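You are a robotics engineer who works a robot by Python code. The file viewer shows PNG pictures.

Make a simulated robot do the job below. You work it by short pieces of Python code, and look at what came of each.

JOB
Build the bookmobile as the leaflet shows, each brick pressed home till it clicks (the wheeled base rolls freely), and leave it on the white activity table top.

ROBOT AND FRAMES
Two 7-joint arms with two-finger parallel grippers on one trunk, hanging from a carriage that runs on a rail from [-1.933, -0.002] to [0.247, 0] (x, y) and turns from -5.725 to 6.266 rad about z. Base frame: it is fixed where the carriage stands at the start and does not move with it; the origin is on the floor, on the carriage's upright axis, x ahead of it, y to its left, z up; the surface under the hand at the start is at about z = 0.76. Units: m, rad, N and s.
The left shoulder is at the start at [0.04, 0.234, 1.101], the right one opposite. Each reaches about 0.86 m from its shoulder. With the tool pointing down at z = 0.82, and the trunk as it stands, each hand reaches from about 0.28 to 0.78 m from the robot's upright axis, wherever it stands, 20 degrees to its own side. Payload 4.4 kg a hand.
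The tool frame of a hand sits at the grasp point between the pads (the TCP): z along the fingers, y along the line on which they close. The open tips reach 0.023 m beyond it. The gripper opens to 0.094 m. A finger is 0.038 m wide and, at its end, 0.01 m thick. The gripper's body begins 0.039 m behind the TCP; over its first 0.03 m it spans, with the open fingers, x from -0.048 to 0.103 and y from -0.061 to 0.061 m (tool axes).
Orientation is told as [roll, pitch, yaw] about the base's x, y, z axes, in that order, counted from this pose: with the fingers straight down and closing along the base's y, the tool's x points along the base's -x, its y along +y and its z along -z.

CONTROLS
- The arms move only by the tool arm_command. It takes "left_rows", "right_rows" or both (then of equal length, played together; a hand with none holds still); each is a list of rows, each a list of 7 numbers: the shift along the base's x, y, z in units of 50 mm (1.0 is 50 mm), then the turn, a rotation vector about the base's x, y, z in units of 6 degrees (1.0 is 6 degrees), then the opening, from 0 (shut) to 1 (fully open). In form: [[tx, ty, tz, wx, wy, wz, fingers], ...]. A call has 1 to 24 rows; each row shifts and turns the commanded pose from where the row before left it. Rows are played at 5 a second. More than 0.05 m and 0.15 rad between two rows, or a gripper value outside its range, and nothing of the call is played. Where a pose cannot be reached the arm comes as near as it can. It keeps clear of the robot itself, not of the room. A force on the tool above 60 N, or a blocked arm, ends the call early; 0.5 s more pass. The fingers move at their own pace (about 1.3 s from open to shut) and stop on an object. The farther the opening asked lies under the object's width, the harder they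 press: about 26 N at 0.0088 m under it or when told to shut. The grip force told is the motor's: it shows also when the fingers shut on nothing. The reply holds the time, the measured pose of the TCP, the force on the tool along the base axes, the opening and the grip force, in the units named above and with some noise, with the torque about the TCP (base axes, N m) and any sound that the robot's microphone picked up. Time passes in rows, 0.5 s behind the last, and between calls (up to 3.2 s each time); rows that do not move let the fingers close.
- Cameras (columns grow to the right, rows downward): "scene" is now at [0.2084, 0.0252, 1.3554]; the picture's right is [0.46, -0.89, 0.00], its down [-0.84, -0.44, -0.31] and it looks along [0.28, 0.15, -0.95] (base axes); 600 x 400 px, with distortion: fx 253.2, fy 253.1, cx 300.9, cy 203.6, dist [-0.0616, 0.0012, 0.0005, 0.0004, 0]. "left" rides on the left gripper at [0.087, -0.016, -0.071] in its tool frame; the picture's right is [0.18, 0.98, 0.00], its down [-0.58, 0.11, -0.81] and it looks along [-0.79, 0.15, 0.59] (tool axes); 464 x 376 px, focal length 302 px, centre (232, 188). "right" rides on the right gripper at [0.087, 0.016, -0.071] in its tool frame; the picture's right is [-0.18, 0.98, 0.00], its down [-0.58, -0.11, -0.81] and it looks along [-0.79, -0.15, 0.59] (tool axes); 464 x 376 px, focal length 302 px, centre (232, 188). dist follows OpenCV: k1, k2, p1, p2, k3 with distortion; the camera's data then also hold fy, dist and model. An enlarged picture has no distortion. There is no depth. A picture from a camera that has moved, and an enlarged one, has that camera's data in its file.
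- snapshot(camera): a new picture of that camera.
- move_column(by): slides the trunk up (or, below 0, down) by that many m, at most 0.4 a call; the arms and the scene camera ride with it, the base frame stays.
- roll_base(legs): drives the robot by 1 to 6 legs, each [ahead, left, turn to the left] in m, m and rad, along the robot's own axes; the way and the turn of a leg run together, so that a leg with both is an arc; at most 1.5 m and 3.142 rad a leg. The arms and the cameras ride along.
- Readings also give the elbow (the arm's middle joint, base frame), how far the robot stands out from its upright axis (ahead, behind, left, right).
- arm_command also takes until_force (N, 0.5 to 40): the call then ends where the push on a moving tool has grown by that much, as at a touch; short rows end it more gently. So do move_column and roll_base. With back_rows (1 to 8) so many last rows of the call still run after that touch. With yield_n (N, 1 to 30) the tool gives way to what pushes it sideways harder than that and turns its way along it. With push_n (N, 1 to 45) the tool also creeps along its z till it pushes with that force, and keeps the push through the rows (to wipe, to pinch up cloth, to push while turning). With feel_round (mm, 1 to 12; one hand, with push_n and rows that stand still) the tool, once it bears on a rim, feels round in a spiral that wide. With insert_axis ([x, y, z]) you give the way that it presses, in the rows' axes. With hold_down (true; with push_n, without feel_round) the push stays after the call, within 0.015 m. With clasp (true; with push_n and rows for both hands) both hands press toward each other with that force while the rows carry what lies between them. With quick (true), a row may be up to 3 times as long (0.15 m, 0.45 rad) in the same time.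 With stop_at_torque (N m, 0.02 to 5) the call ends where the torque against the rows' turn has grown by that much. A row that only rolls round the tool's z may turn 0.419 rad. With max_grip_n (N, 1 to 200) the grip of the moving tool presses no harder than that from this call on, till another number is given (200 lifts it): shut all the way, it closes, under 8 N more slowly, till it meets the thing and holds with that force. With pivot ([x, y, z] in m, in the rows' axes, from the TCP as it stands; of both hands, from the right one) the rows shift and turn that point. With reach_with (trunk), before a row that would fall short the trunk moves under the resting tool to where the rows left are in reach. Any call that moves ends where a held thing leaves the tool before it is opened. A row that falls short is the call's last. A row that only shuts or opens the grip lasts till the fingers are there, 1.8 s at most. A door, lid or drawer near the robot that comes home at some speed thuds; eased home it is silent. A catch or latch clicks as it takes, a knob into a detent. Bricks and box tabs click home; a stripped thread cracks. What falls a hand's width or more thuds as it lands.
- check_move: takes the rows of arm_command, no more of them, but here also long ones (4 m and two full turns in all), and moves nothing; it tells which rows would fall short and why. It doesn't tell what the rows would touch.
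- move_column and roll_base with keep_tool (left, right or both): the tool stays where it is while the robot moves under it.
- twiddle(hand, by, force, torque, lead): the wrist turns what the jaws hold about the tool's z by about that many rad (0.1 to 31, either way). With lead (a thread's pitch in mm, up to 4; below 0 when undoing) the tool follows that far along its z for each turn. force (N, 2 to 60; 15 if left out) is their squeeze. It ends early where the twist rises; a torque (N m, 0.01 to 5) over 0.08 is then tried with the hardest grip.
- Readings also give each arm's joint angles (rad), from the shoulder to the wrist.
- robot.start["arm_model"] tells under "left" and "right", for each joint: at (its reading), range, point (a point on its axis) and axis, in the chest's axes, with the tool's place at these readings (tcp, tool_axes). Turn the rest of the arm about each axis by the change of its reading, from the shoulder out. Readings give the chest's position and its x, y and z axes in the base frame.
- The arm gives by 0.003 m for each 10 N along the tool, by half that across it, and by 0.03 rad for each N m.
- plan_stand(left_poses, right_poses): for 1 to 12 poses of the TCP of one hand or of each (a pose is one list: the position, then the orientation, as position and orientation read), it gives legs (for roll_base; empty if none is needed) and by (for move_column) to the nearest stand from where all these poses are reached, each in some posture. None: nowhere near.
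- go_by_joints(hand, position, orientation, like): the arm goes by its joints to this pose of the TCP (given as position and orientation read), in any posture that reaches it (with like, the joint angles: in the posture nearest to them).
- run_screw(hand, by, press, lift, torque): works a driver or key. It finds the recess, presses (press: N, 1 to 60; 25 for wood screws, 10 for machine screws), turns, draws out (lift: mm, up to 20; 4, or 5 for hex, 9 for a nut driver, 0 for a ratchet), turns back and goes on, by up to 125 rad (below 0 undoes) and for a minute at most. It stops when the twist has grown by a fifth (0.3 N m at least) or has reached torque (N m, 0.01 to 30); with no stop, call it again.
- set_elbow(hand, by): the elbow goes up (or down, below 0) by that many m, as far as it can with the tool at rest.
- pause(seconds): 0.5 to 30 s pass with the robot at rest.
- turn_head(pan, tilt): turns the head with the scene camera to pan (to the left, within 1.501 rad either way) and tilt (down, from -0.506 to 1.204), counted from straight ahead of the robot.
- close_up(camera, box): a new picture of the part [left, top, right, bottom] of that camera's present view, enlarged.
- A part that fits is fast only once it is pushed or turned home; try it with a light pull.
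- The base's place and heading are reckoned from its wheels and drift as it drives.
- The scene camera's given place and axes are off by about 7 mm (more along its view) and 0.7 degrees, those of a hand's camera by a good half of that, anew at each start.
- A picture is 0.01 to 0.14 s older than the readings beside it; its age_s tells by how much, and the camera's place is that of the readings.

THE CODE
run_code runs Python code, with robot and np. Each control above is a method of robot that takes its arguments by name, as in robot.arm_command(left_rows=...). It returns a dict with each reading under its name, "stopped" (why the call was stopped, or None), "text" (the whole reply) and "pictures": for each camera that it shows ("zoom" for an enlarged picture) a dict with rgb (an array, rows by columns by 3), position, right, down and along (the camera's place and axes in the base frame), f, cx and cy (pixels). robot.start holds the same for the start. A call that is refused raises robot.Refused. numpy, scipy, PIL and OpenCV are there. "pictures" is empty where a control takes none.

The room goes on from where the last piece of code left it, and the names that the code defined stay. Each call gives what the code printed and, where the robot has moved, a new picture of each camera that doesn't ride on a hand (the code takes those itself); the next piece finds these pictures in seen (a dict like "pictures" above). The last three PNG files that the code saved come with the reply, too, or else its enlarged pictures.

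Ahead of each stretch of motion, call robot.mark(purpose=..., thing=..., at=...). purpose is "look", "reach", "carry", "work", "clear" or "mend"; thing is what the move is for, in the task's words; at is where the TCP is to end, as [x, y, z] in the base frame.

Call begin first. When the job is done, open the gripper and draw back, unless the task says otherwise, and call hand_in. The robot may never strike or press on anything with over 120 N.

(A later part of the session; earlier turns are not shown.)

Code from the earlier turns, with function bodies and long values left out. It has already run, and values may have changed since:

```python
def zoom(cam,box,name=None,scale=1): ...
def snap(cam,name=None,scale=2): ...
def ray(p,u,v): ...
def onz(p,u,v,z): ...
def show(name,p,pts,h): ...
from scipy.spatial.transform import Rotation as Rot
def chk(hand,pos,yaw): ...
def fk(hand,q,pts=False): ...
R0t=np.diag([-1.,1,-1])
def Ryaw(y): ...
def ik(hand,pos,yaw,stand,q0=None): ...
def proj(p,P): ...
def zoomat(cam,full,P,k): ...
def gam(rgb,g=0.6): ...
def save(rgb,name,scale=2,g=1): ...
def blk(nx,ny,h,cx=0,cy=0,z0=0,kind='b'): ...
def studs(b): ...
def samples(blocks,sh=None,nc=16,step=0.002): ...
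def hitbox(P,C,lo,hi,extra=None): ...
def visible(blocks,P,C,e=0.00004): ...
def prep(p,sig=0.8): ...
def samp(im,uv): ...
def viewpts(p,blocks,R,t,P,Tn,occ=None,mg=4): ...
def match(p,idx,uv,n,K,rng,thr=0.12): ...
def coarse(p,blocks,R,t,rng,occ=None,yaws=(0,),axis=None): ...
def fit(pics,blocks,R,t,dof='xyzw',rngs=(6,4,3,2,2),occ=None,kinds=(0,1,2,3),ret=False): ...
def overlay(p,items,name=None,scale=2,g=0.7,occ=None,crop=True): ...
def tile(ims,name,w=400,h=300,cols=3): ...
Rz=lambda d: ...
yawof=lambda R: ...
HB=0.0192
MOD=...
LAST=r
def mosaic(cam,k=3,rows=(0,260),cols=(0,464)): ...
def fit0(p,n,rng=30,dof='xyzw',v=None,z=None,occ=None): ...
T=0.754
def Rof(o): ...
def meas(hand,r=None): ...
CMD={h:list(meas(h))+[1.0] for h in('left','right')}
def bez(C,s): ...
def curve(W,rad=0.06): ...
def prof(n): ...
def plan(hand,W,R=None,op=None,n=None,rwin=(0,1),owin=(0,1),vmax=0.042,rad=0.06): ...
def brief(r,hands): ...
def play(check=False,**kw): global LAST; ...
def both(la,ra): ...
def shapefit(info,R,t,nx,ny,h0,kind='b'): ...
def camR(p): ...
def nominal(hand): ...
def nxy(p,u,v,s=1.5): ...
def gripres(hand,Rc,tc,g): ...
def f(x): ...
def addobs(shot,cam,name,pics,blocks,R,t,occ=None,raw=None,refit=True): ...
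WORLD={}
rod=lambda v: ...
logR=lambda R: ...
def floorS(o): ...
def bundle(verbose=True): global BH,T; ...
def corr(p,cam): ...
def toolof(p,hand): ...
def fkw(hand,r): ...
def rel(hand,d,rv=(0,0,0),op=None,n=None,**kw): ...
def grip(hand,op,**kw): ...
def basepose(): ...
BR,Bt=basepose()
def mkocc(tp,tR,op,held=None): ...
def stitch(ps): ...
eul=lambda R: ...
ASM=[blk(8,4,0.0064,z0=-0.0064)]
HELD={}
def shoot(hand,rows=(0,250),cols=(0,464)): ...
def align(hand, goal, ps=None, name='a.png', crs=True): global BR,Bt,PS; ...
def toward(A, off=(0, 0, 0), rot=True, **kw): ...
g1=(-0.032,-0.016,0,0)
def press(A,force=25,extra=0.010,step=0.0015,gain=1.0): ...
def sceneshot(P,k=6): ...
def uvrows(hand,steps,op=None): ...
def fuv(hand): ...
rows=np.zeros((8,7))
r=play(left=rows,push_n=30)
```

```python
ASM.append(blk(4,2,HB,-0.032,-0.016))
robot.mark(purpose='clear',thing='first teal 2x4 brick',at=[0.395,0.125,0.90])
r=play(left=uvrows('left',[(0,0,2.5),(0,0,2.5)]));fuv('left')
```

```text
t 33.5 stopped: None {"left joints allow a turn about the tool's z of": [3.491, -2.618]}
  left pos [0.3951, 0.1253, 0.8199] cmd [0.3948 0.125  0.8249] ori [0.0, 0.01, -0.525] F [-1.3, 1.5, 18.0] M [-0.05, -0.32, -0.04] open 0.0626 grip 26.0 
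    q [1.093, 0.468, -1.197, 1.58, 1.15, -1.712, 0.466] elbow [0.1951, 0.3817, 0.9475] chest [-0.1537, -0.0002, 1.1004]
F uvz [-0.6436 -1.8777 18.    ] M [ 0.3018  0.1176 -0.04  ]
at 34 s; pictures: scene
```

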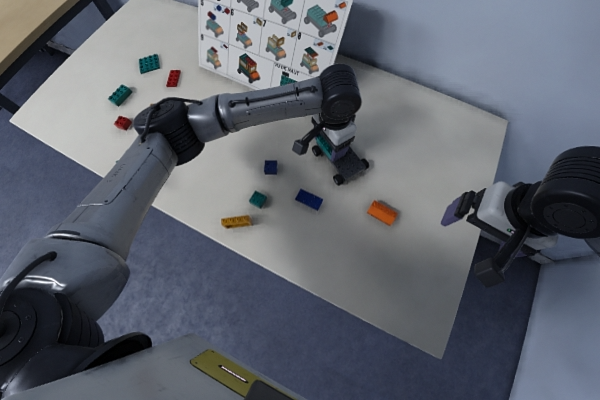

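```python
CMD['left'][0]=np.array([0.3951,0.1250,0.8120])
r=play(left=uvrows('left',[(0,0,3),(0,0,3)]));fuv('left')
assert r['left_contact_force'][2]<8
grip('left',0.9)
def pregrasp(hand,n,tyaw,dx=0,h=0.088):
    w=WORLD[n];R=Ryaw(tyaw);return np.array([w[0],w[1],T+h])-R[:,0]*dx,R
pg,Rg=pregrasp('left','tealB',WORLD['tealB'][2]+90,0.005)
robot.mark(purpose='reach',thing='second teal 2x4 brick',at=[pg[0],pg[1],0.788])
p=CMD['left'][0]
play(check=True,left=plan('left',[[p[0],p[1],0.90],pg+[0,0,0.045],pg],R=Rg,rwin=(0.1,0.92)))
def lookpart(hand,n,dyaw=0,name='a.png',shot=None):
    ps,big=shoot(hand,(0,250),(77,385));tp,tR=toolof(ps[0],hand);o=mkocc(tp,tR,LAST[hand+'_opening']);w=WORLD[n];b=MOD[n]
    R,t=coarse(big,b,Rz(w[2]+dyaw),np.array([w[0],w[1],T]),26,o)
    R,t,i=fit(ps,b,R,t,'xyzw',rngs=(10,7,4,3,2),occ=o)
    overlay(big,[(b,R,t,o)],name,1,crop=False)
    print(n,t,eul(R),i,'in tool mm',np.round(tR.T@(t-tp)*1e3,2),'tool',eul(tR@R0t))
    if shot: addobs(shot,hand,n,ps,b,R@Rz(-dyaw),t,occ=o)
    return dict(hand=hand,n=n,R=R,t=t,tp=tp,tR=tR)
K=lookpart('left','tealB',shot='l4')
def lookbase(name='b.png',occ=None):
    global BR,Bt
    zs=corr(zoomat('scene',robot.snapshot(camera='scene')['pictures']['scene'],Bt+[0,0,0.012],5),'scene')
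    R,t=coarse(zs,ASM,Rz(yawof(BR)),np.r_[Bt[:2],0.790],14,occ);R,t,i=fit([zs],ASM,R,t,'xyw',occ=occ);print('base by scene',t,eul(R),i);BR,Bt=R,t
    overlay(zs,[(ASM,R,t,occ)],name,2,0.6)
lookbase()
```

```text
t 34.5 stopped: None {"left joints allow a turn about the tool's z of": [3.491, -2.618]}
  left pos [0.3951, 0.1235, 0.8196] cmd [0.3951 0.125  0.818 ] ori [0.0, 0.01, -0.527] F [0.6, -0.3, 5.5] M [0.01, -0.18, -0.01] open 0.0626 grip 25.6 
    q [1.093, 0.466, -1.197, 1.581, 1.15, -1.716, 0.469] elbow [0.1942, 0.3805, 0.9516] chest [-0.1541, -0.0009, 1.0995]
F uvz [-0.0421  0.6695  5.5   ] M [ 0.1506  0.0991 -0.01  ]
t 36.0 stopped: None {'left_mean force': [0.04, -0.17, -0.21], 'right_mean force': [0.32, 0.22, 0.1], "left joints allow a turn about the tool's z of": [3.491, -2.618]}
  left pos [0.3942, 0.124, 0.8208] cmd [0.3951 0.125  0.818 ] ori [0.0, 0.011, -0.527] F [-0.7, 0.3, -0.1] M [0.01, 0.02, 0.01] open 0.0844 grip 0.1 
    q [1.094, 0.464, -1.197, 1.581, 1.15, -1.716, 0.469] elbow [0.195, 0.3793, 0.9507] chest [-0.1554, 0.0004, 1.1003]
t 40.5 stopped: None {"left joints allow a turn about the tool's z of": [4.014, -1.92]}
  left pos [0.1287, 0.5882, 0.8438] cmd [0.1324 0.5904 0.8453] ori [-0.003, 0.016, 0.885] F [0.1, 0.4, 0.2] M [0.03, 0.01, 0.01] open 0.0844 grip 0.1 
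    q [0.871, 1.82, -1.309, 1.96, 1.581, -1.126, 1.028] elbow [-0.1636, 0.6023, 1.1494] chest [-0.1548, -0.001, 1.1015]
tealB [0.1289 0.5868 0.7567] [  0.     0.   -39.12] {'n': 387, 'med': 0.286622158975694, 'inl': 0.8449612403100775} in tool mm [-0.5  -1.39 86.86] tool [-0.05  0.83 50.54]
base by scene [0.3928 0.0886 0.79  ] [   0.     0.  -120.3] {'n': 1411, 'med': 0.21383228432621432, 'inl': 0.9291282778171509}
at 40 s; pictures: scene, a.png, b.png
```

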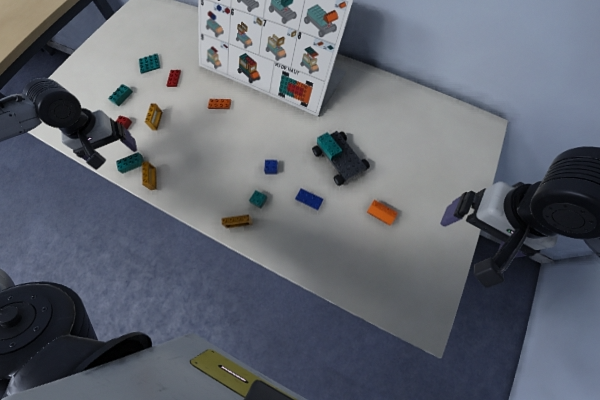

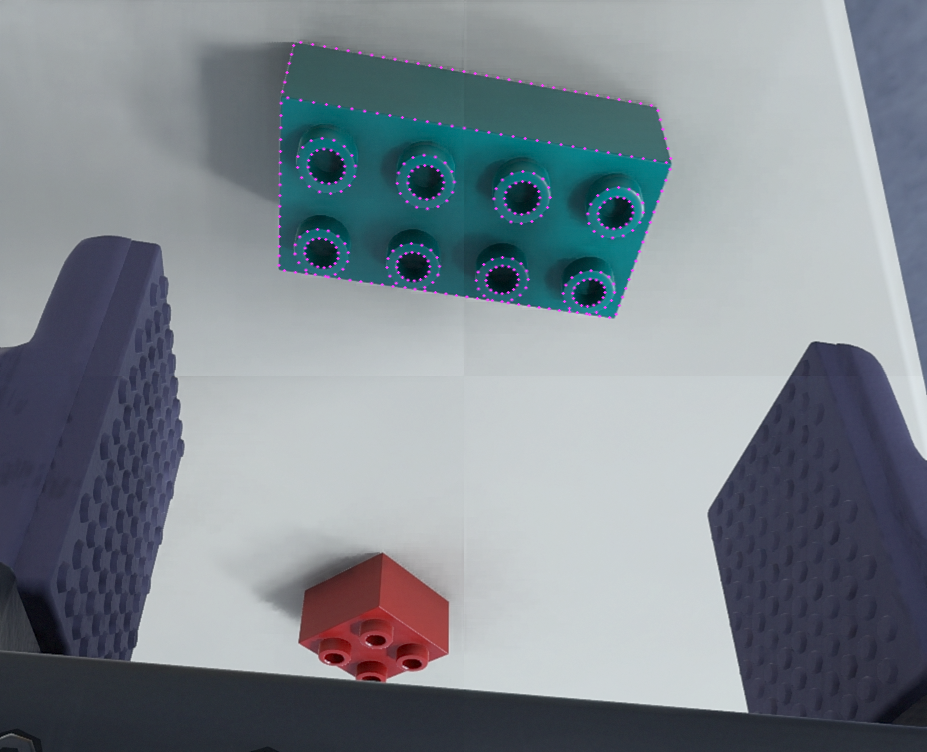

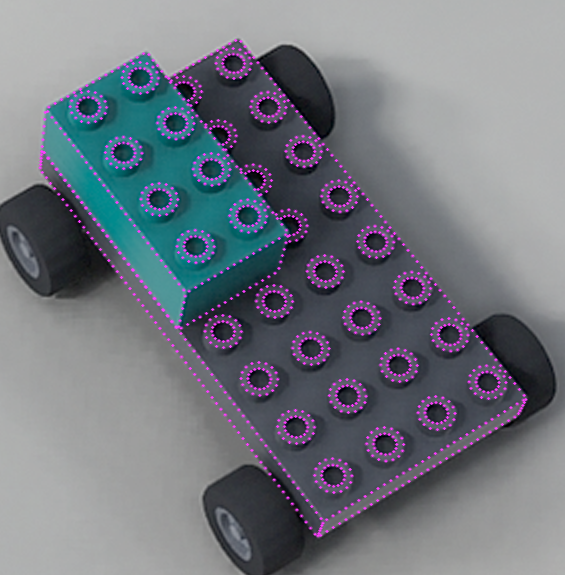

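```python
def take(K,inhand,relyaw,width,thing,op=None,rgain=1.0):
    h=K['hand'];Rg=Ryaw(yawof(K['R'])-relyaw);tcp=K['t']-Rg@(np.array(inhand)*1e-3)
    Rm=Rot.from_matrix([K['tR'],meas(h)[1]]).mean().as_matrix()
    robot.mark(purpose='reach',thing=thing,at=tcp.tolist())
    play(**{h:rel(h,tcp-K['tp'],rgain*logR(Rg@Rm.T),op=op,n=4)})
    r=grip(h,0)
    assert abs(r[h+'_opening']-width+0.0012)<0.002,'grip'
    HELD[h]=(K['n'],R0t@Rz(relyaw),np.array(inhand)*1e-3);CMD[h][0],CMD[h][1]=meas(h)
def carry(h,goal,off,thing,lift=0.08,top=0.04,via=None):
    n,Rh,th=HELD[h];Rb=Rz(yawof(BR));Rt=Rb@Rz(goal[3])@Rh.T;tg=Bt+Rb@np.array(goal[:3])-Rt@th;hv=tg+Rb@(np.array(off)*1e-3)
    robot.mark(purpose='carry',thing=thing,at=tg.tolist());p=CMD[h][0]
    return dict(W=[p+[0,0,lift]]+(via or [])+[hv+[0,0,top],hv],R=Rt,rwin=(0.1,0.88))
take(K,(5,0,30.2),-90,0.064,'second teal 2x4 brick')
g2=(-0.032,0.016,0,0)
play(check=True,left=plan('left',**carry('left',g2,(0,1.5,30),'second teal 2x4 brick',lift=0.09)))
A=align('left',g2)
```

```text
t 41.7 stopped: None {"left joints allow a turn about the tool's z of": [4.014, -1.92]}
  left pos [0.133, 0.5896, 0.7871] cmd [0.1362 0.5927 0.7886] ori [0.001, -0.004, 0.882] F [0.6, -0.7, -0.3] M [0.0, -0.02, -0.03] open 0.0844 grip 0.1 
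    q [0.808, 1.74, -1.382, 1.897, 1.496, -0.993, 1.065] elbow [-0.1414, 0.6085, 1.1287] chest [-0.1547, -0.001, 1.1015]
t 42.9 stopped: None {'left_mean force': [0.24, -0.23, 0.27], 'right_mean force': [0.19, 0.03, 0.02], "left joints allow a turn about the tool's z of": [4.014, -1.92]}
  left pos [0.1329, 0.5895, 0.787] cmd [0.1362 0.5927 0.7886] ori [0.001, -0.004, 0.882] F [0.1, 0.5, 0.3] M [0.0, -0.01, 0.02] open 0.0629 grip 25.9 
    q [0.806, 1.74, -1.382, 1.899, 1.496, -0.993, 1.065] elbow [-0.1414, 0.6085, 1.1287] chest [-0.1548, -0.0011, 1.1015]
t 47.3 stopped: None {"left joints allow a turn about the tool's z of": [3.491, -2.793]}
  left pos [0.4288, 0.1063, 0.8513] cmd [0.4283 0.1048 0.8502] ori [0.001, -0.001, -0.525] F [-0.2, 0.1, -0.2] M [-0.01, 0.04, -0.03] open 0.0629 grip 25.6 
    q [1.22, 0.401, -1.265, 1.445, 1.225, -1.684, 0.438] elbow [0.2177, 0.3567, 0.9873] chest [-0.1549, -0.0002, 1.1004]
held in tool mm [ 4.43  0.36 29.31] [  0.15   0.19 -89.58] world [   0.39    0.44 -119.66] {'n': 368, 'med': 0.3374589490901157, 'inl': 0.8342391304347826}
base [0.3914 0.0858 0.7899] [   0.07    0.14 -120.25] {'n': 600, 'med': 0.269298811748494, 'inl': 0.83}
part off goal (u,v,z) mm [-3.61  2.98 31.41] deg [0.33 0.3  0.58]
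at 47 s; pictures: scene, a.png
```

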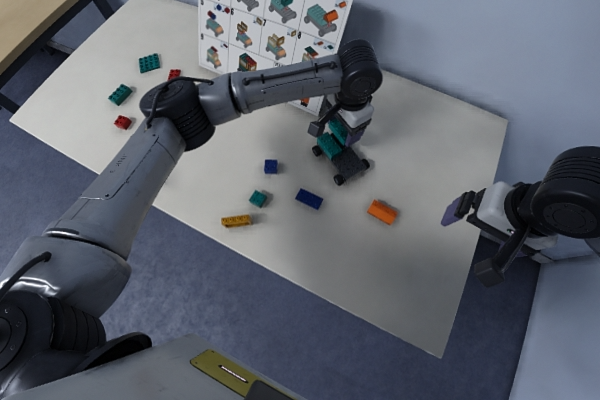

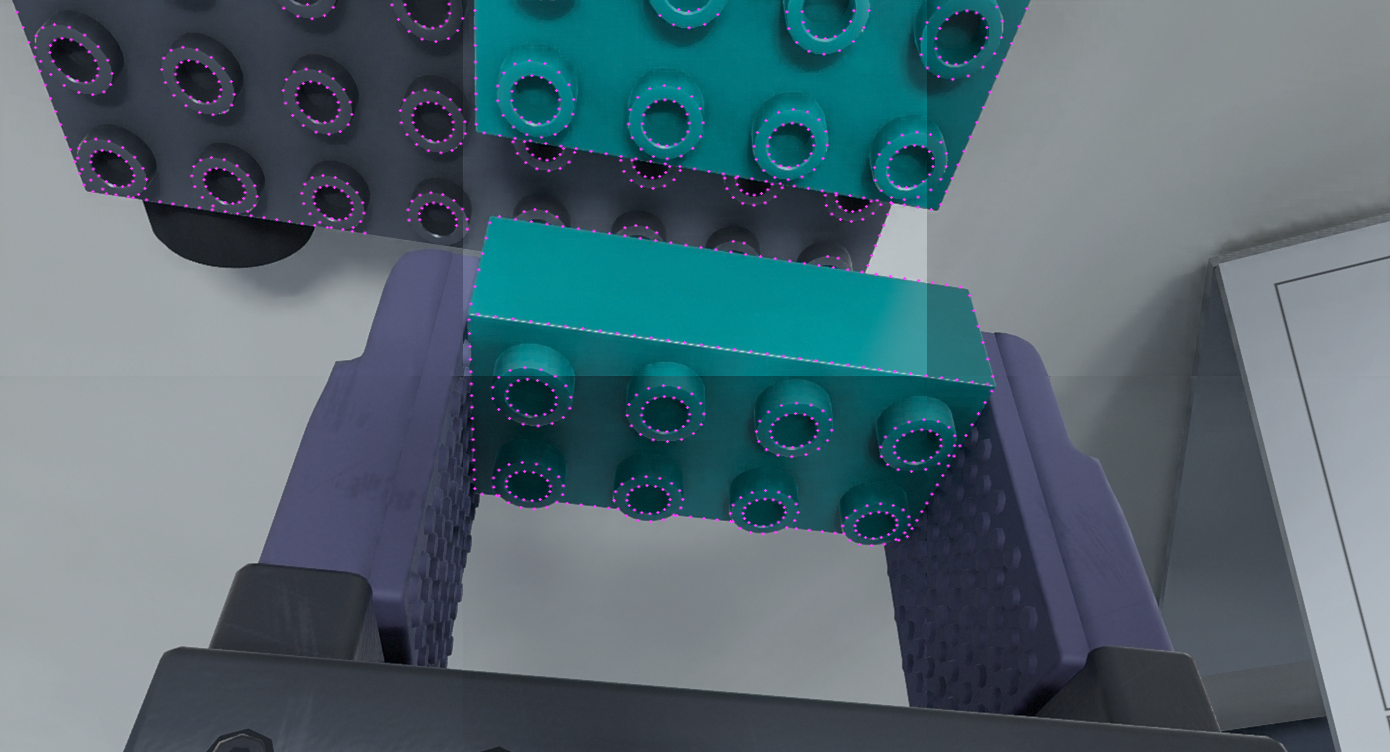

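```python
play(left=toward(A,(0,0.0014,0.016),n=3,rot=0.8));fuv('left')
A=align('left',g2)
```

```text
t 48.4 stopped: None {"left joints allow a turn about the tool's z of": [3.491, -2.793]}
  left pos [0.4263, 0.1043, 0.8359] cmd [0.4254 0.1026 0.8348] ori [-0.006, 0.004, -0.533] F [-0.4, -0.1, -0.3] M [0.01, -0.03, 0.02] open 0.0629 grip 25.8 
    q [1.197, 0.396, -1.272, 1.436, 1.215, -1.665, 0.429] elbow [0.2194, 0.3552, 0.9774] chest [-0.155, 0.0001, 1.1004]
F uvz [ 0.2879 -0.2952 -0.3   ] M [0.0209 0.0238 0.02  ]
held in tool mm [ 4.48  0.35 29.28] [  0.11   0.17 -89.61] world [   0.04   -0.08 -120.21] {'n': 369, 'med': 0.3016798096596112, 'inl': 0.8211382113821138}
base [0.3902 0.0889 0.7904] [   0.05    0.06 -120.33] {'n': 651, 'med': 0.26300437168692364, 'inl': 0.8310291858678955}
part off goal (u,v,z) mm [ 0.11  2.22 16.17] deg [-0.02 -0.14  0.13]
at 48 s; pictures: scene, a.png
```

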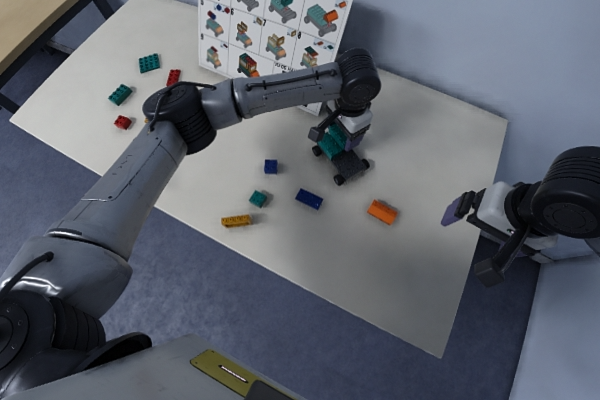

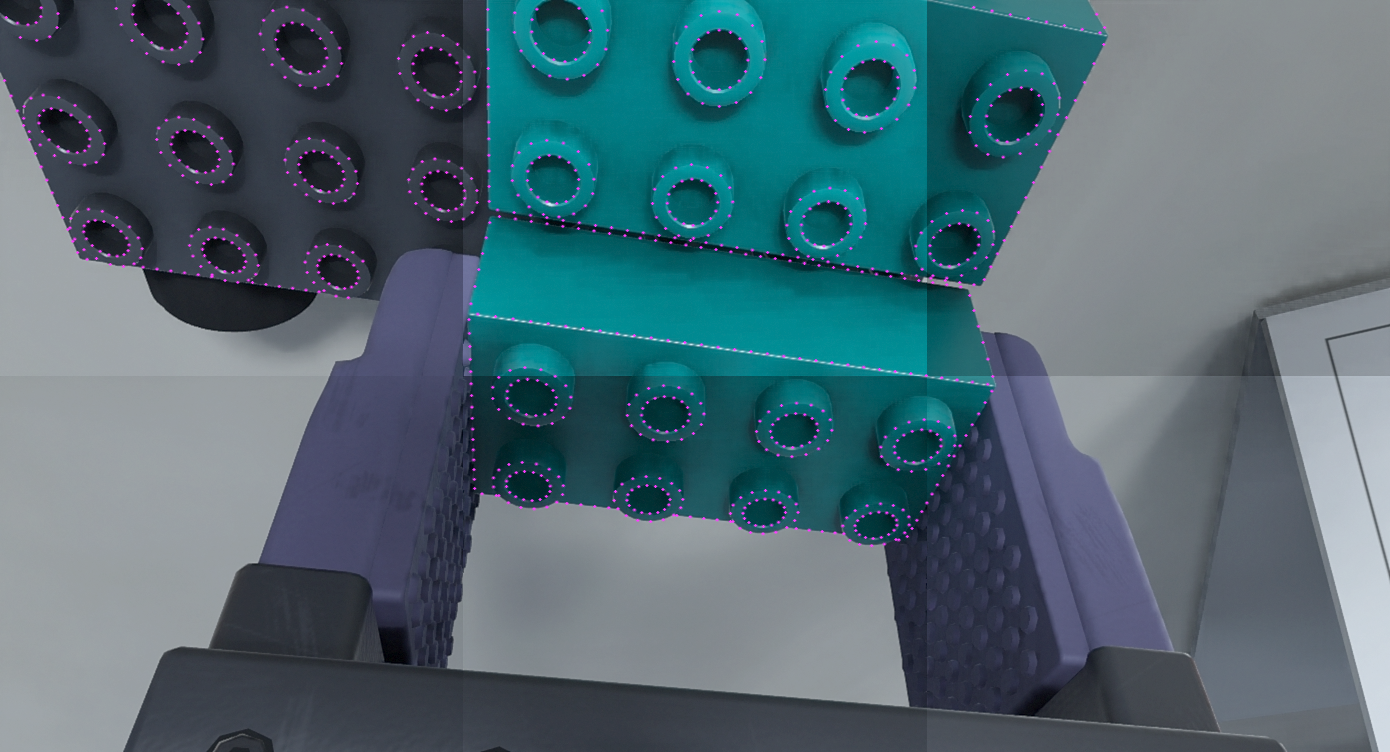

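```python
play(left=toward(A,(0,0.0,0.0065),n=2,rot=0));fuv('left')
A=align('left',g2,crs=False)
```

```text
t 49.2 stopped: None {"left joints allow a turn about the tool's z of": [3.491, -2.793]}
  left pos [0.4252, 0.1059, 0.8254] cmd [0.4235 0.1038 0.8251] ori [-0.006, 0.004, -0.533] F [0.9, 0.3, -0.2] M [0.02, -0.02, -0.01] open 0.0629 grip 25.9 
    q [1.182, 0.4, -1.278, 1.438, 1.204, -1.651, 0.428] elbow [0.215, 0.3553, 0.974] chest [-0.1551, 0.0001, 1.1004]
F uvz [-0.7135  0.6253 -0.2   ] M [ 0.0072  0.0274 -0.01  ]
held in tool mm [ 4.67  0.29 29.17] [ -0.03   0.09 -89.68] world [  -0.24   -0.19 -120.25] {'n': 344, 'med': 0.25609112672343015, 'inl': 0.8691860465116279}
base [0.3911 0.0876 0.7901] [  -0.19    0.01 -120.24] {'n': 614, 'med': 0.2470133919648517, 'inl': 0.8583061889250815}
part off goal (u,v,z) mm [ 0.31 -0.31  6.71] deg [-0.05 -0.2  -0.01]
at 49 s; pictures: scene, a.png
```

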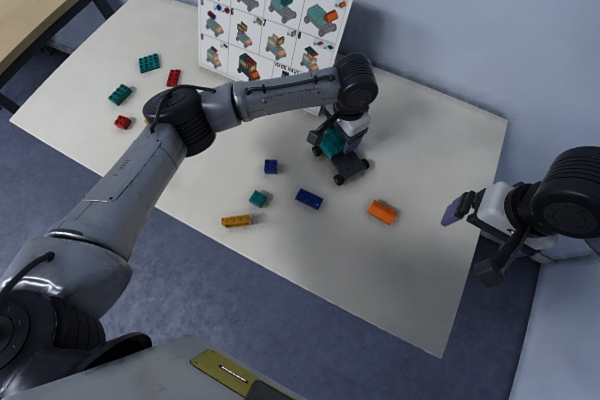

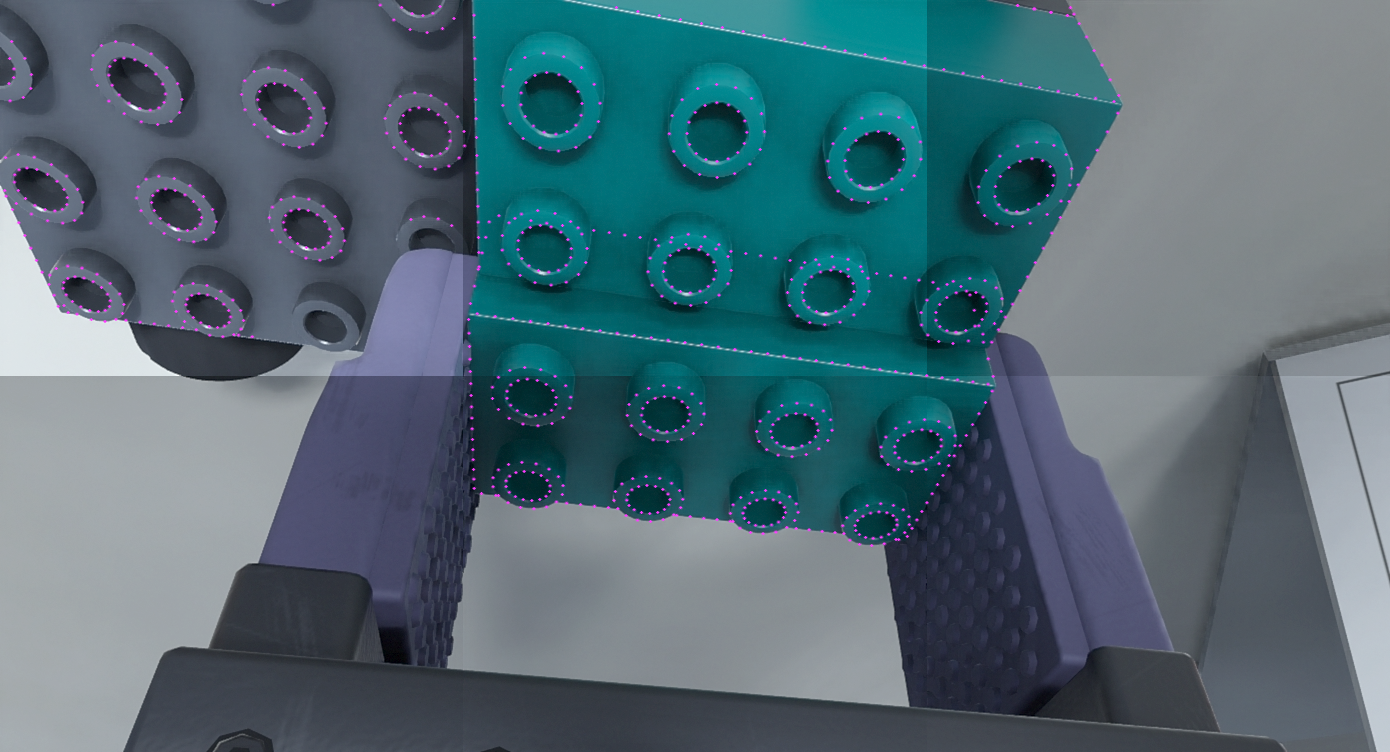

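```python
def align(hand,goal,ps=None,name='a.png',crs=True,keep=False):
    global BR,Bt,PS
    PS=ps=ps or shoot(hand);ps,big=ps;tp,tR=toolof(ps[0],hand);op=LAST[hand+'_opening'];n,Rh,th=HELD[hand];b=MOD[n]
    o0=mkocc(tp,tR,op);R,t=tR@Rh,tp+tR@th
    if crs:
        R,t=coarse(big,b,R,t,20,o0);R,t,i=fit(ps,b,R,t,'xyzabw',rngs=(10,7,4),occ=o0)
    o2=mkocc(tp,tR,op,(b,R,t));Rb,tb=Rz(yawof(BR)),Bt
    Rb,tb=coarse(big,ASM,Rb,tb,30,o2)
    Rb,tb,i=fit(ps,ASM,Rb,tb,'xyzw',rngs=(10,7,4),occ=o2)
    Rb,tb,i=fit(ps,ASM,Rb,tb,'xyzabw',rngs=(4,3,2,2),occ=o2);print('base',tb,eul(Rb),'n %d med %.2f inl %.2f'%tuple(i.values()))
    o1=lambda W,C: o0(W,C)|~visible(ASM,(W-tb)@Rb,Rb.T@(C-tb))
    if not keep:
        R,t,i=fit(ps,b,R,t,'xyzabw',rngs=(4,3,2,2),occ=o1)
        HELD[hand]=(n,tR.T@R,tR.T@(t-tp));print('held in tool mm',np.round(HELD[hand][2]*1e3,2),eul(R0t@tR.T@R),'n %d med %.2f inl %.2f'%tuple(i.values()))
    BR,Bt=Rb,tb
    if name: save(overlay(big,[(b,R,t,o1),(ASM,Rb,tb,o2)],None,1,crop=False),name,0.7)
    e=Rb.T@(t-tb)-np.array(goal[:3]);E=Rb.T@R@Rz(goal[3]).T
    print('== part off goal (u,v,z) mm',np.round(e*1e3,2),'deg',eul(E))
    return dict(hand=hand,R=R,t=t,Rb=Rb,tb=tb,tp=tp,goal=goal,e=e,E=E)
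def brief(r,hands):
    print('t',r['clock'],'stopped:',r['stopped'],'heard:',r.get('heard'),{k:v for k,v in r.items() if k not in robot.start and 'allow' not in k and 'mean' not in k and k!='heard'})
    for h in hands: print(' ',h,r[h+'_position'],'ori',r[h+'_orientation'],'F',r.get(h+'_mean force',r[h+'_contact_force']),'open',r[h+'_opening'],'grip',r[h+'_grasp_force'])
A=align('left',g2,PS,crs=False,name=None)
def seat(A,z=0.5,gain=1.0):
    h=A['hand'];e=A['e']*1e3;D=e[2]-z
    r=play(**{h:uvrows(h,[(-gain*e[0],-gain*e[1],-min(1.0,max(0.3,e[2]-5))),(0,0,-(D-1)/2),(0,0,-(D-1)/2)])});fuv(h);return r
seat(A);A=align('left',g2,crs=False,keep=True)
```

```text
base [0.3911 0.0876 0.7901] [  -0.19    0.01 -120.24] n 614 med 0.25 inl 0.86
held in tool mm [ 4.67  0.29 29.16] [ -0.03   0.09 -89.67] n 326 med 0.25 inl 0.86
== part off goal (u,v,z) mm [ 0.31 -0.32  6.71] deg [-0.05 -0.2  -0.01]
t 50.0 stopped: None heard: None {}
  left [0.4257, 0.1073, 0.8232] ori [-0.004, 0.006, -0.533] F [-2.4, 1.4, 4.7] open 0.0629 grip 25.7
F uvz [-0.0007 -2.7785  4.7   ] M [-0.0439  0.0554  0.    ]
base [0.3908 0.0897 0.7917] [  -0.14   -0.02 -120.14] n 605 med 0.27 inl 0.84
== part off goal (u,v,z) mm [-0.03  0.1   3.3 ] deg [-0.15 -0.14 -0.01]
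at 50 s; pictures: scene, a.png
```

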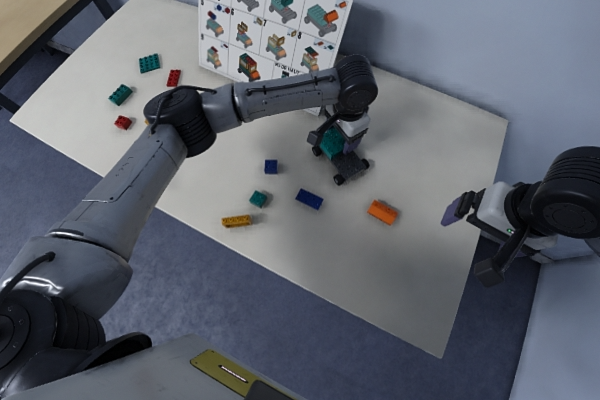

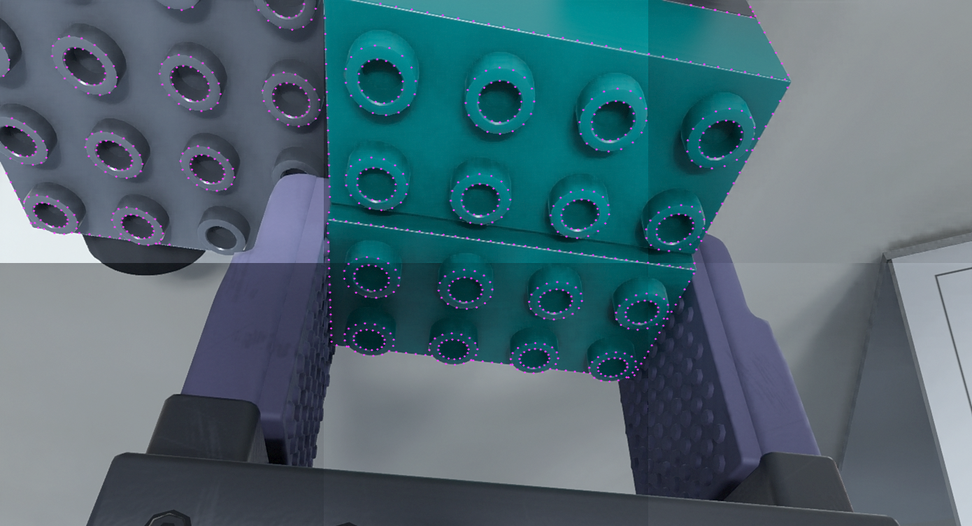

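```python
def home(h,thing,F=30,lat=(0,0),n=6):
    robot.mark(purpose='work',thing=thing,at=(np.array(LAST[h+'_position'])-[0,0,0.0035]).tolist())
    rows=uvrows(h,[(lat[0]/2,lat[1]/2,0)]*2+[(0,0,0)]*(n-2))
    r=play(**{h:rows},push_n=F);fuv(h);return r
r=home('left','second teal 2x4 brick',30,(0.2,-1.2))
A=align('left',g2,crs=False)
```

```text
t 51.6 stopped: None heard: click {}
  left [0.4261, 0.1085, 0.8191] ori [-0.004, 0.002, -0.533] F [-5.01, 3.04, 26.3] open 0.0632 grip 26.0
F uvz [-0.1134 -5.8591 26.3   ] M [-0.2341 -0.055   0.04  ]
base [0.3913 0.0891 0.7908] [  -0.1    -0.03 -120.18] n 607 med 0.28 inl 0.85
held in tool mm [ 4.76  0.34 28.93] [ -0.03   0.2  -89.63] n 322 med 0.25 inl 0.86
== part off goal (u,v,z) mm [-0.07  0.13  0.02] deg [0.03 0.05 0.06]
at 52 s; pictures: scene, a.png
```

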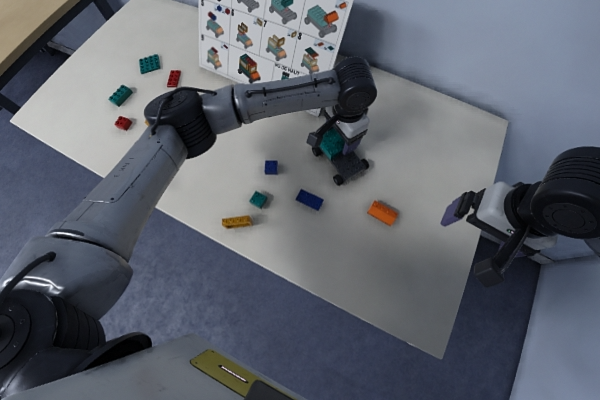

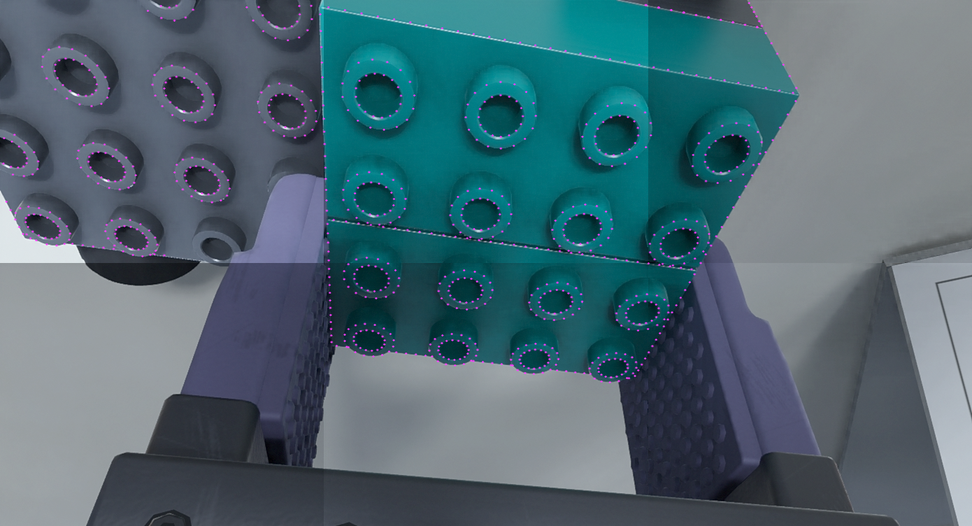

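```python
ASM.append(blk(4,2,HB,-0.032,0.016))
def letgo(h,thing,op,lat=(0,0),c=0.44):
    p=np.array(LAST[h+'_position']);robot.mark(purpose='clear',thing=thing,at=(p+[0,0,0.07]).tolist())
    up=max(0,c*(LAST[h+'_contact_force'][2]-3))
    r=play(**{h:uvrows(h,[(lat[0]/2,lat[1]/2,up/2)]*2)});fuv(h)
    assert r[h+'_contact_force'][2]<9
    grip(h,op);CMD[h][0],CMD[h][1]=meas(h)
def goto_pre(h,n,tyaw,dx,thing,hh=0.088,lift=0.08,top=0.045,op=None,via=None):
    pg,Rg=pregrasp(h,n,tyaw,dx,hh);p=CMD[h][0]
    robot.mark(purpose='reach',thing=thing,at=[pg[0],pg[1],pg[2]-0.058])
    return dict(W=[p+[0,0,lift]]+(via or [])+[pg+[0,0,top],pg],R=Rg,rwin=(0.1,0.92),op=op,owin=(0.15,0.6))
letgo('left','second teal 2x4 brick',0.9)
play(check=True,left=plan('left',**goto_pre('left','tealC',WORLD['tealC'][2]+90,-0.005,'third teal 2x4 brick')))
print(LAST['left_joint angles'],LAST['chest position'])
K=lookpart('left','tealC',shot='l5');lookbase()
```

```text
t 52.3 stopped: None heard: None {}
  left [0.4242, 0.1052, 0.8201] ori [-0.005, 0.0, -0.532] F [1.7, -1.3, 4.7] open 0.0631 grip 25.7
F uvz [0.2693 2.1231 4.7   ] M [ 0.1007 -0.034   0.01  ]
t 53.8 stopped: None heard: None {}
  left [0.424, 0.1047, 0.8188] ori [-0.005, 0.002, -0.532] F [-0.37, -0.04, -0.14] open 0.0851 grip 0.1
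t 58.8 stopped: None heard: None {}
  left [0.2957, 0.7713, 0.8429] ori [0.004, 0.005, 1.5] F [0.2, -0.1, -0.1] open 0.0851 grip 0.0
[1.086, 1.148, -0.96, 0.616, 1.33, -1.511, 0.908] [-0.1554, -0.0009, 1.0999]
tealC [0.2946 0.7752 0.7576] [ 0.    0.   -3.54] {'n': 383, 'med': 0.2611669187732827, 'inl': 0.8407310704960835} in tool mm [-2.4   0.02 84.84] tool [ 0.26  0.24 85.96]
base by scene [0.3905 0.088  0.79  ] [   0.      0.   -120.29] {'n': 1542, 'med': 0.23151259354859585, 'inl': 0.9182879377431906}
at 59 s; pictures: scene, a.png, b.png
```

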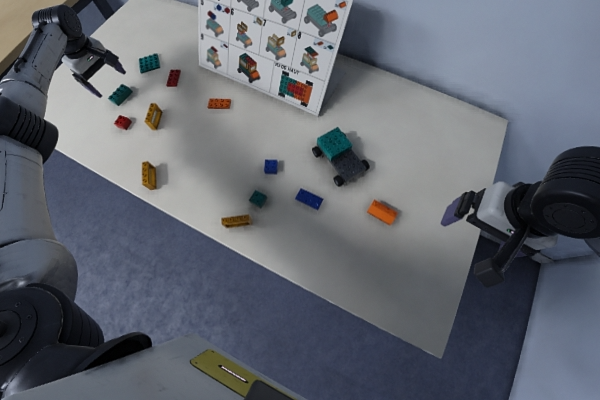

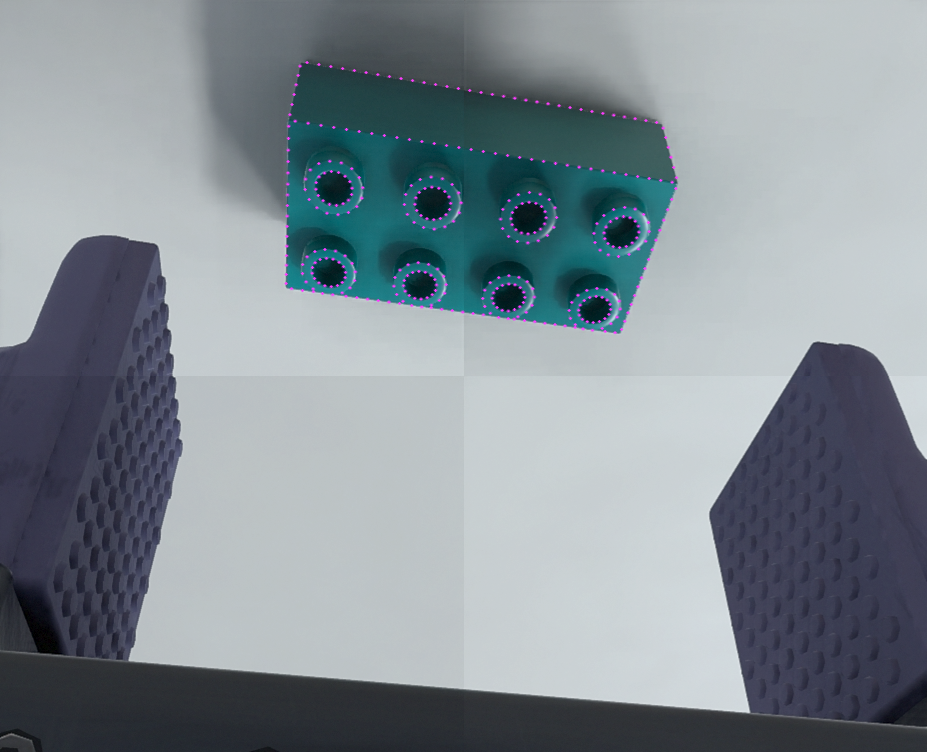

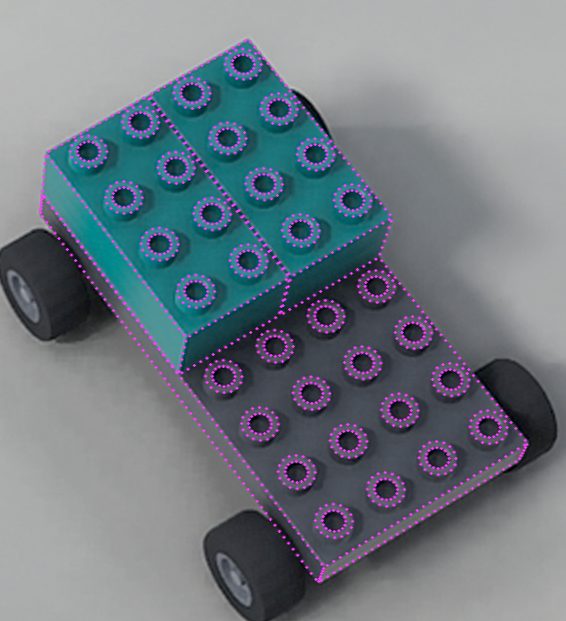

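```python
take(K,(-5.5,0,30.2),-90,0.064,'third teal 2x4 brick')
g3=(0.016,0,0,90)
play(check=True,left=plan('left',**carry('left',g3,(2,0,30),'third teal 2x4 brick',lift=0.09)))
print(LAST['left_joint angles'])
A=align('left',g3)
```

```text
t 60.4 stopped: None heard: None {}
  left [0.2948, 0.77, 0.7881] ori [-0.005, 0.0, 1.511] F [0.5, 0.2, 0.7] open 0.0851 grip 0.1
t 61.7 stopped: None heard: None {}
  left [0.2946, 0.7697, 0.7872] ori [-0.005, 0.0, 1.509] F [0.16, 0.1, -0.02] open 0.0632 grip 26.0
t 66.9 stopped: None heard: None {}
  left [0.3788, 0.0659, 0.8515] ori [0.0, 0.002, 1.052] F [0.3, -0.9, -0.2] open 0.0632 grip 26.1
[1.215, 0.386, -1.311, 1.611, 1.246, -1.696, 2.204]
base [0.3876 0.0894 0.7903] [  -0.      0.05 -120.24] n 626 med 0.27 inl 0.90
held in tool mm [-5.49  0.4  29.44] [ -0.02   0.37 -89.91] n 365 med 0.33 inl 0.75
== part off goal (u,v,z) mm [ 2.98  3.16 32.03] deg [-0.48 -0.13  0.61]
at 67 s; pictures: scene, a.png
```

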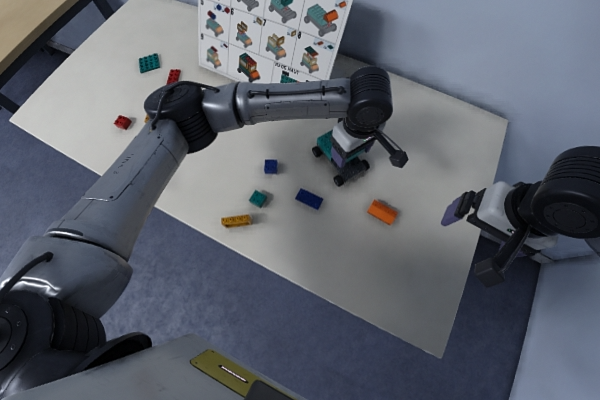

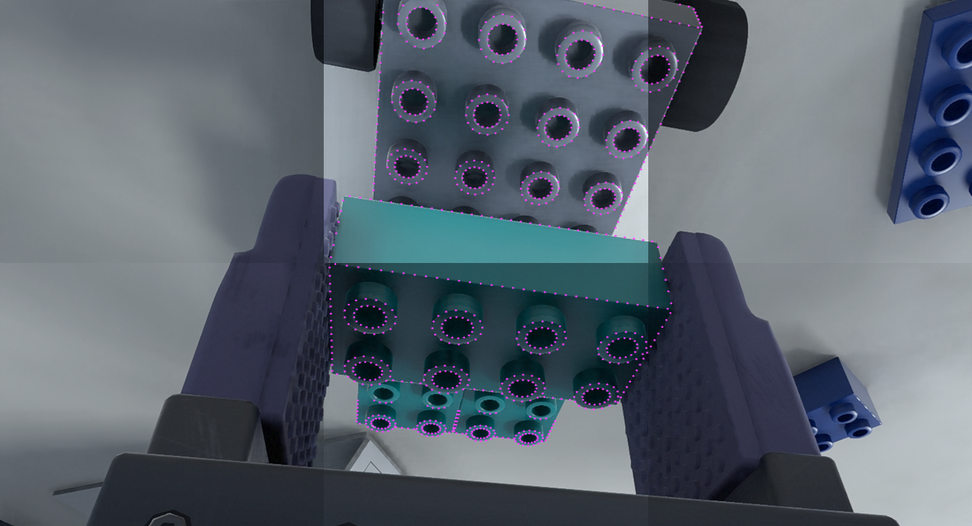

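```python
play(left=toward(A,(0.0016,0,0.016),n=3,rot=0.8));fuv('left')
A=align('left',g3,crs=False,name=None)
assert abs(A['e'][2]-0.016)<0.0015
play(left=toward(A,(0.0002,0,0.0065),n=2,rot=0.7*(np.abs(logR(A['E'])).max()>0.005)));fuv('left')
A=align('left',g3,crs=False)
```

```text
t 67.8 stopped: None heard: None {}
  left [0.377, 0.0701, 0.8364] ori [-0.003, -0.006, 1.044] F [0.9, 0.7, 0.3] open 0.0632 grip 26.1
F uvz [-1.058  0.425  0.3  ] M [-0.0209 -0.0237 -0.01  ]
base [0.3882 0.0895 0.7886] [  -0.02   -0.01 -120.3 ] n 617 med 0.31 inl 0.88
held in tool mm [-5.52  0.38 29.43] [  0.06   0.35 -89.93] n 366 med 0.37 inl 0.75
== part off goal (u,v,z) mm [ 1.49  0.06 17.7 ] deg [-0.19  0.37  0.07]
Traceback (most recent call last):
  File "code40", line 4, in <module>
    assert abs(A['e'][2]-0.016)<0.0015
           ^^^^^^^^^^^^^^^^^^^^^^^^^^^
AssertionError
at 68 s; pictures: scene, 240_zoom.png, 241_zoom.png, 242_zoom.png
```

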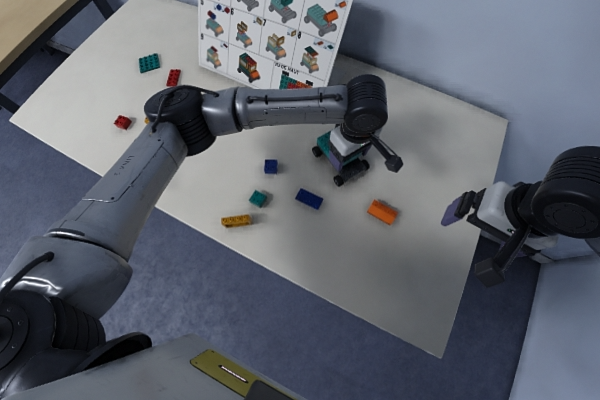

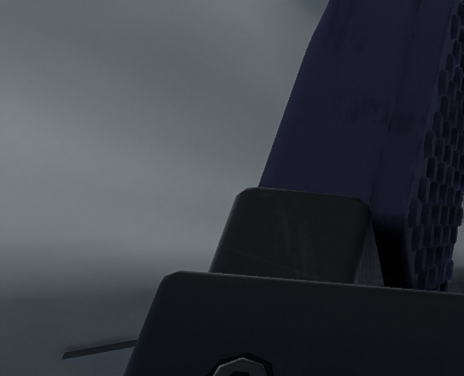

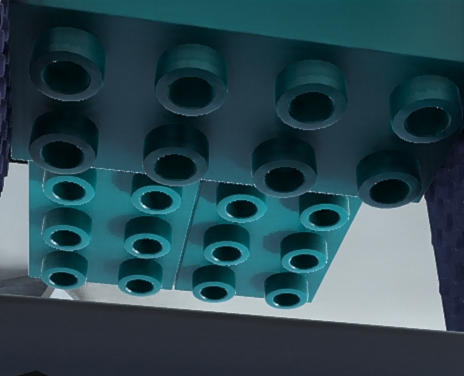

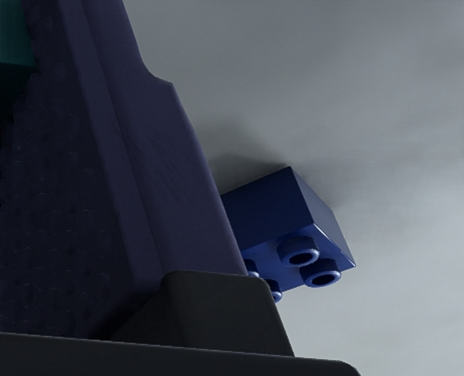

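```python
play(left=toward(A,(0.0002,0,0.0065),n=2,rot=(0.5,0.5,0)));fuv('left')
A=align('left',g3,crs=False)
```

```text
t 68.7 stopped: None heard: None {}
  left [0.3773, 0.0711, 0.8251] ori [-0.013, -0.003, 1.044] F [0.0, 0.3, 0.1] open 0.0632 grip 25.7
F uvz [-0.259  -0.1514  0.1   ] M [ 0.0115 -0.0396  0.    ]
base [0.3885 0.0894 0.7907] [   0.11    0.03 -120.27] n 554 med 0.30 inl 0.85
held in tool mm [-5.54  0.38 29.43] [  0.11   0.34 -89.95] n 365 med 0.33 inl 0.74
== part off goal (u,v,z) mm [-0.85 -0.06  5.14] deg [0.26 0.19 0.11]
at 69 s; pictures: scene, a.png
```

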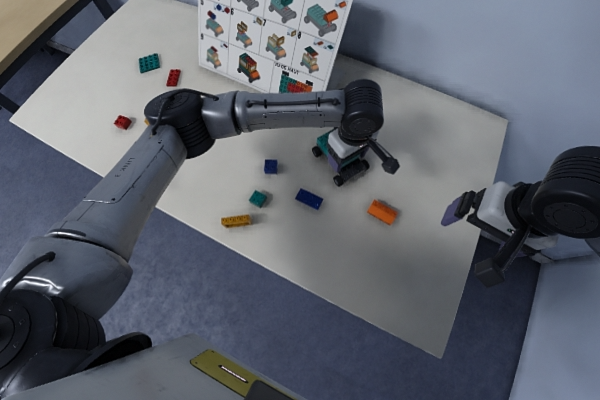

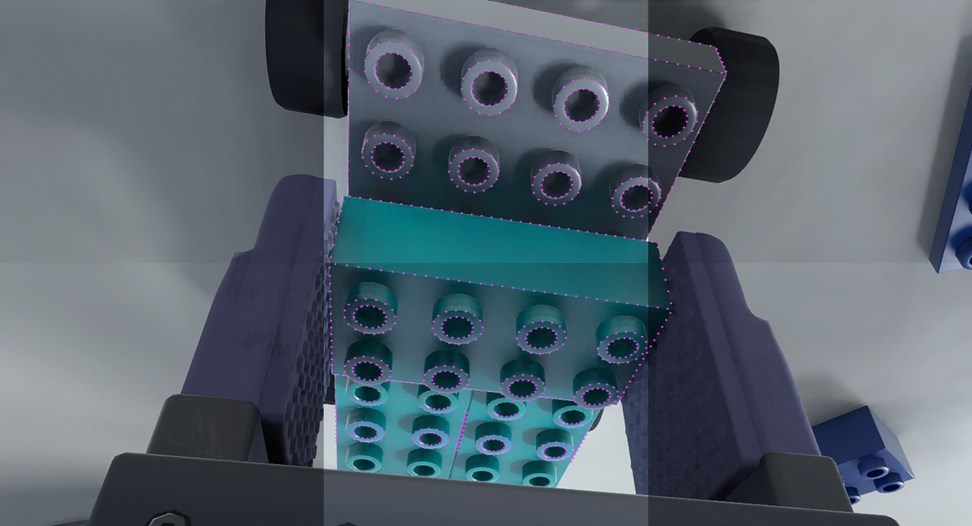

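```python
seat(A,gain=0.7);A=align('left',g3,crs=False)
```

```text
t 69.5 stopped: None heard: None {}
  left [0.3783, 0.0721, 0.8231] ori [-0.007, -0.004, 1.044] F [-0.9, 0.4, 6.3] open 0.0632 grip 25.5
F uvz [ 0.1081 -0.9789  6.3   ] M [-0.2217  0.1022  0.05  ]
base [0.387  0.0908 0.7905] [  -0.05    0.05 -120.26] n 571 med 0.30 inl 0.85
held in tool mm [-5.55  0.37 29.41] [  0.15   0.3  -89.97] n 365 med 0.32 inl 0.74
== part off goal (u,v,z) mm [0.56 0.14 3.84] deg [0.07 0.4  0.1 ]
at 70 s; pictures: scene, a.png
```

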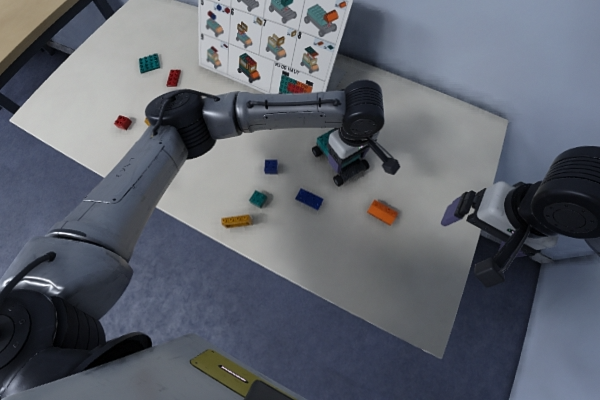

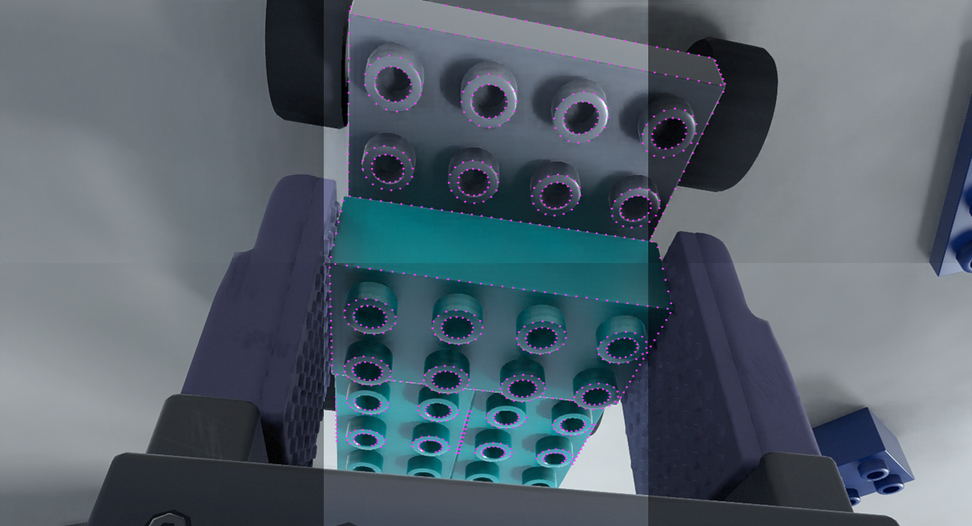

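```python
for k in range(2): A=align('left',g3,crs=False)
tp,tR=toolof(PS[0][0],'left');o2=mkocc(tp,tR,0.0632,(MOD['tealC'],A['R'],A['t']))
for kinds in((0,),(0,1),(2,3)):
    R,t,i=fit(PS[0],MOD['tealC'],A['R'],A['t'],'xyzabw',rngs=(3,2,2),occ=mkocc(tp,tR,0.0632),kinds=kinds)
    Rb,tb,j=fit(PS[0],ASM,A['Rb'],A['tb'],'xyzabw',rngs=(3,2,2),occ=o2,kinds=kinds)
    print(kinds,(Rb.T@(t-tb)-g3[:3])*1e3,eul(Rb.T@R@Rz(90).T),i,j)
save(PS[1]['rgb'][:,420:1020],'b.png',1.6,0.6)
```

```text
base [0.387  0.0908 0.7905] [  -0.06    0.04 -120.26] n 570 med 0.31 inl 0.84
held in tool mm [-5.54  0.36 29.4 ] [  0.16   0.3  -89.97] n 365 med 0.32 inl 0.75
== part off goal (u,v,z) mm [0.56 0.15 3.85] deg [0.08 0.4  0.1 ]
base [0.387  0.0908 0.7905] [  -0.05    0.05 -120.26] n 569 med 0.31 inl 0.85
held in tool mm [-5.54  0.36 29.4 ] [  0.17   0.29 -89.98] n 367 med 0.32 inl 0.75
== part off goal (u,v,z) mm [0.56 0.15 3.85] deg [0.08 0.41 0.1 ]
(0,) [0.5306 0.1832 3.973 ] [0.19 0.57 0.06] {'n': 128, 'med': 0.38142870533945195, 'inl': 0.765625} {'n': 220, 'med': 0.2722936486622894, 'inl': 0.8318181818181818}
(0, 1) [0.773  0.1959 4.0212] [0.16 0.28 0.07] {'n': 254, 'med': 0.26052395068513207, 'inl': 0.8031496062992126} {'n': 424, 'med': 0.28294791616842885, 'inl': 0.8632075471698113}
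(2, 3) [0.8763 0.3858 4.2685] [-0.14  0.29  0.15] {'n': 114, 'med': 0.2336174615574299, 'inl': 0.868421052631579} {'n': 143, 'med': 0.18542133301171396, 'inl': 0.8741258741258742}
at 70 s; pictures: a.png, b.png
```

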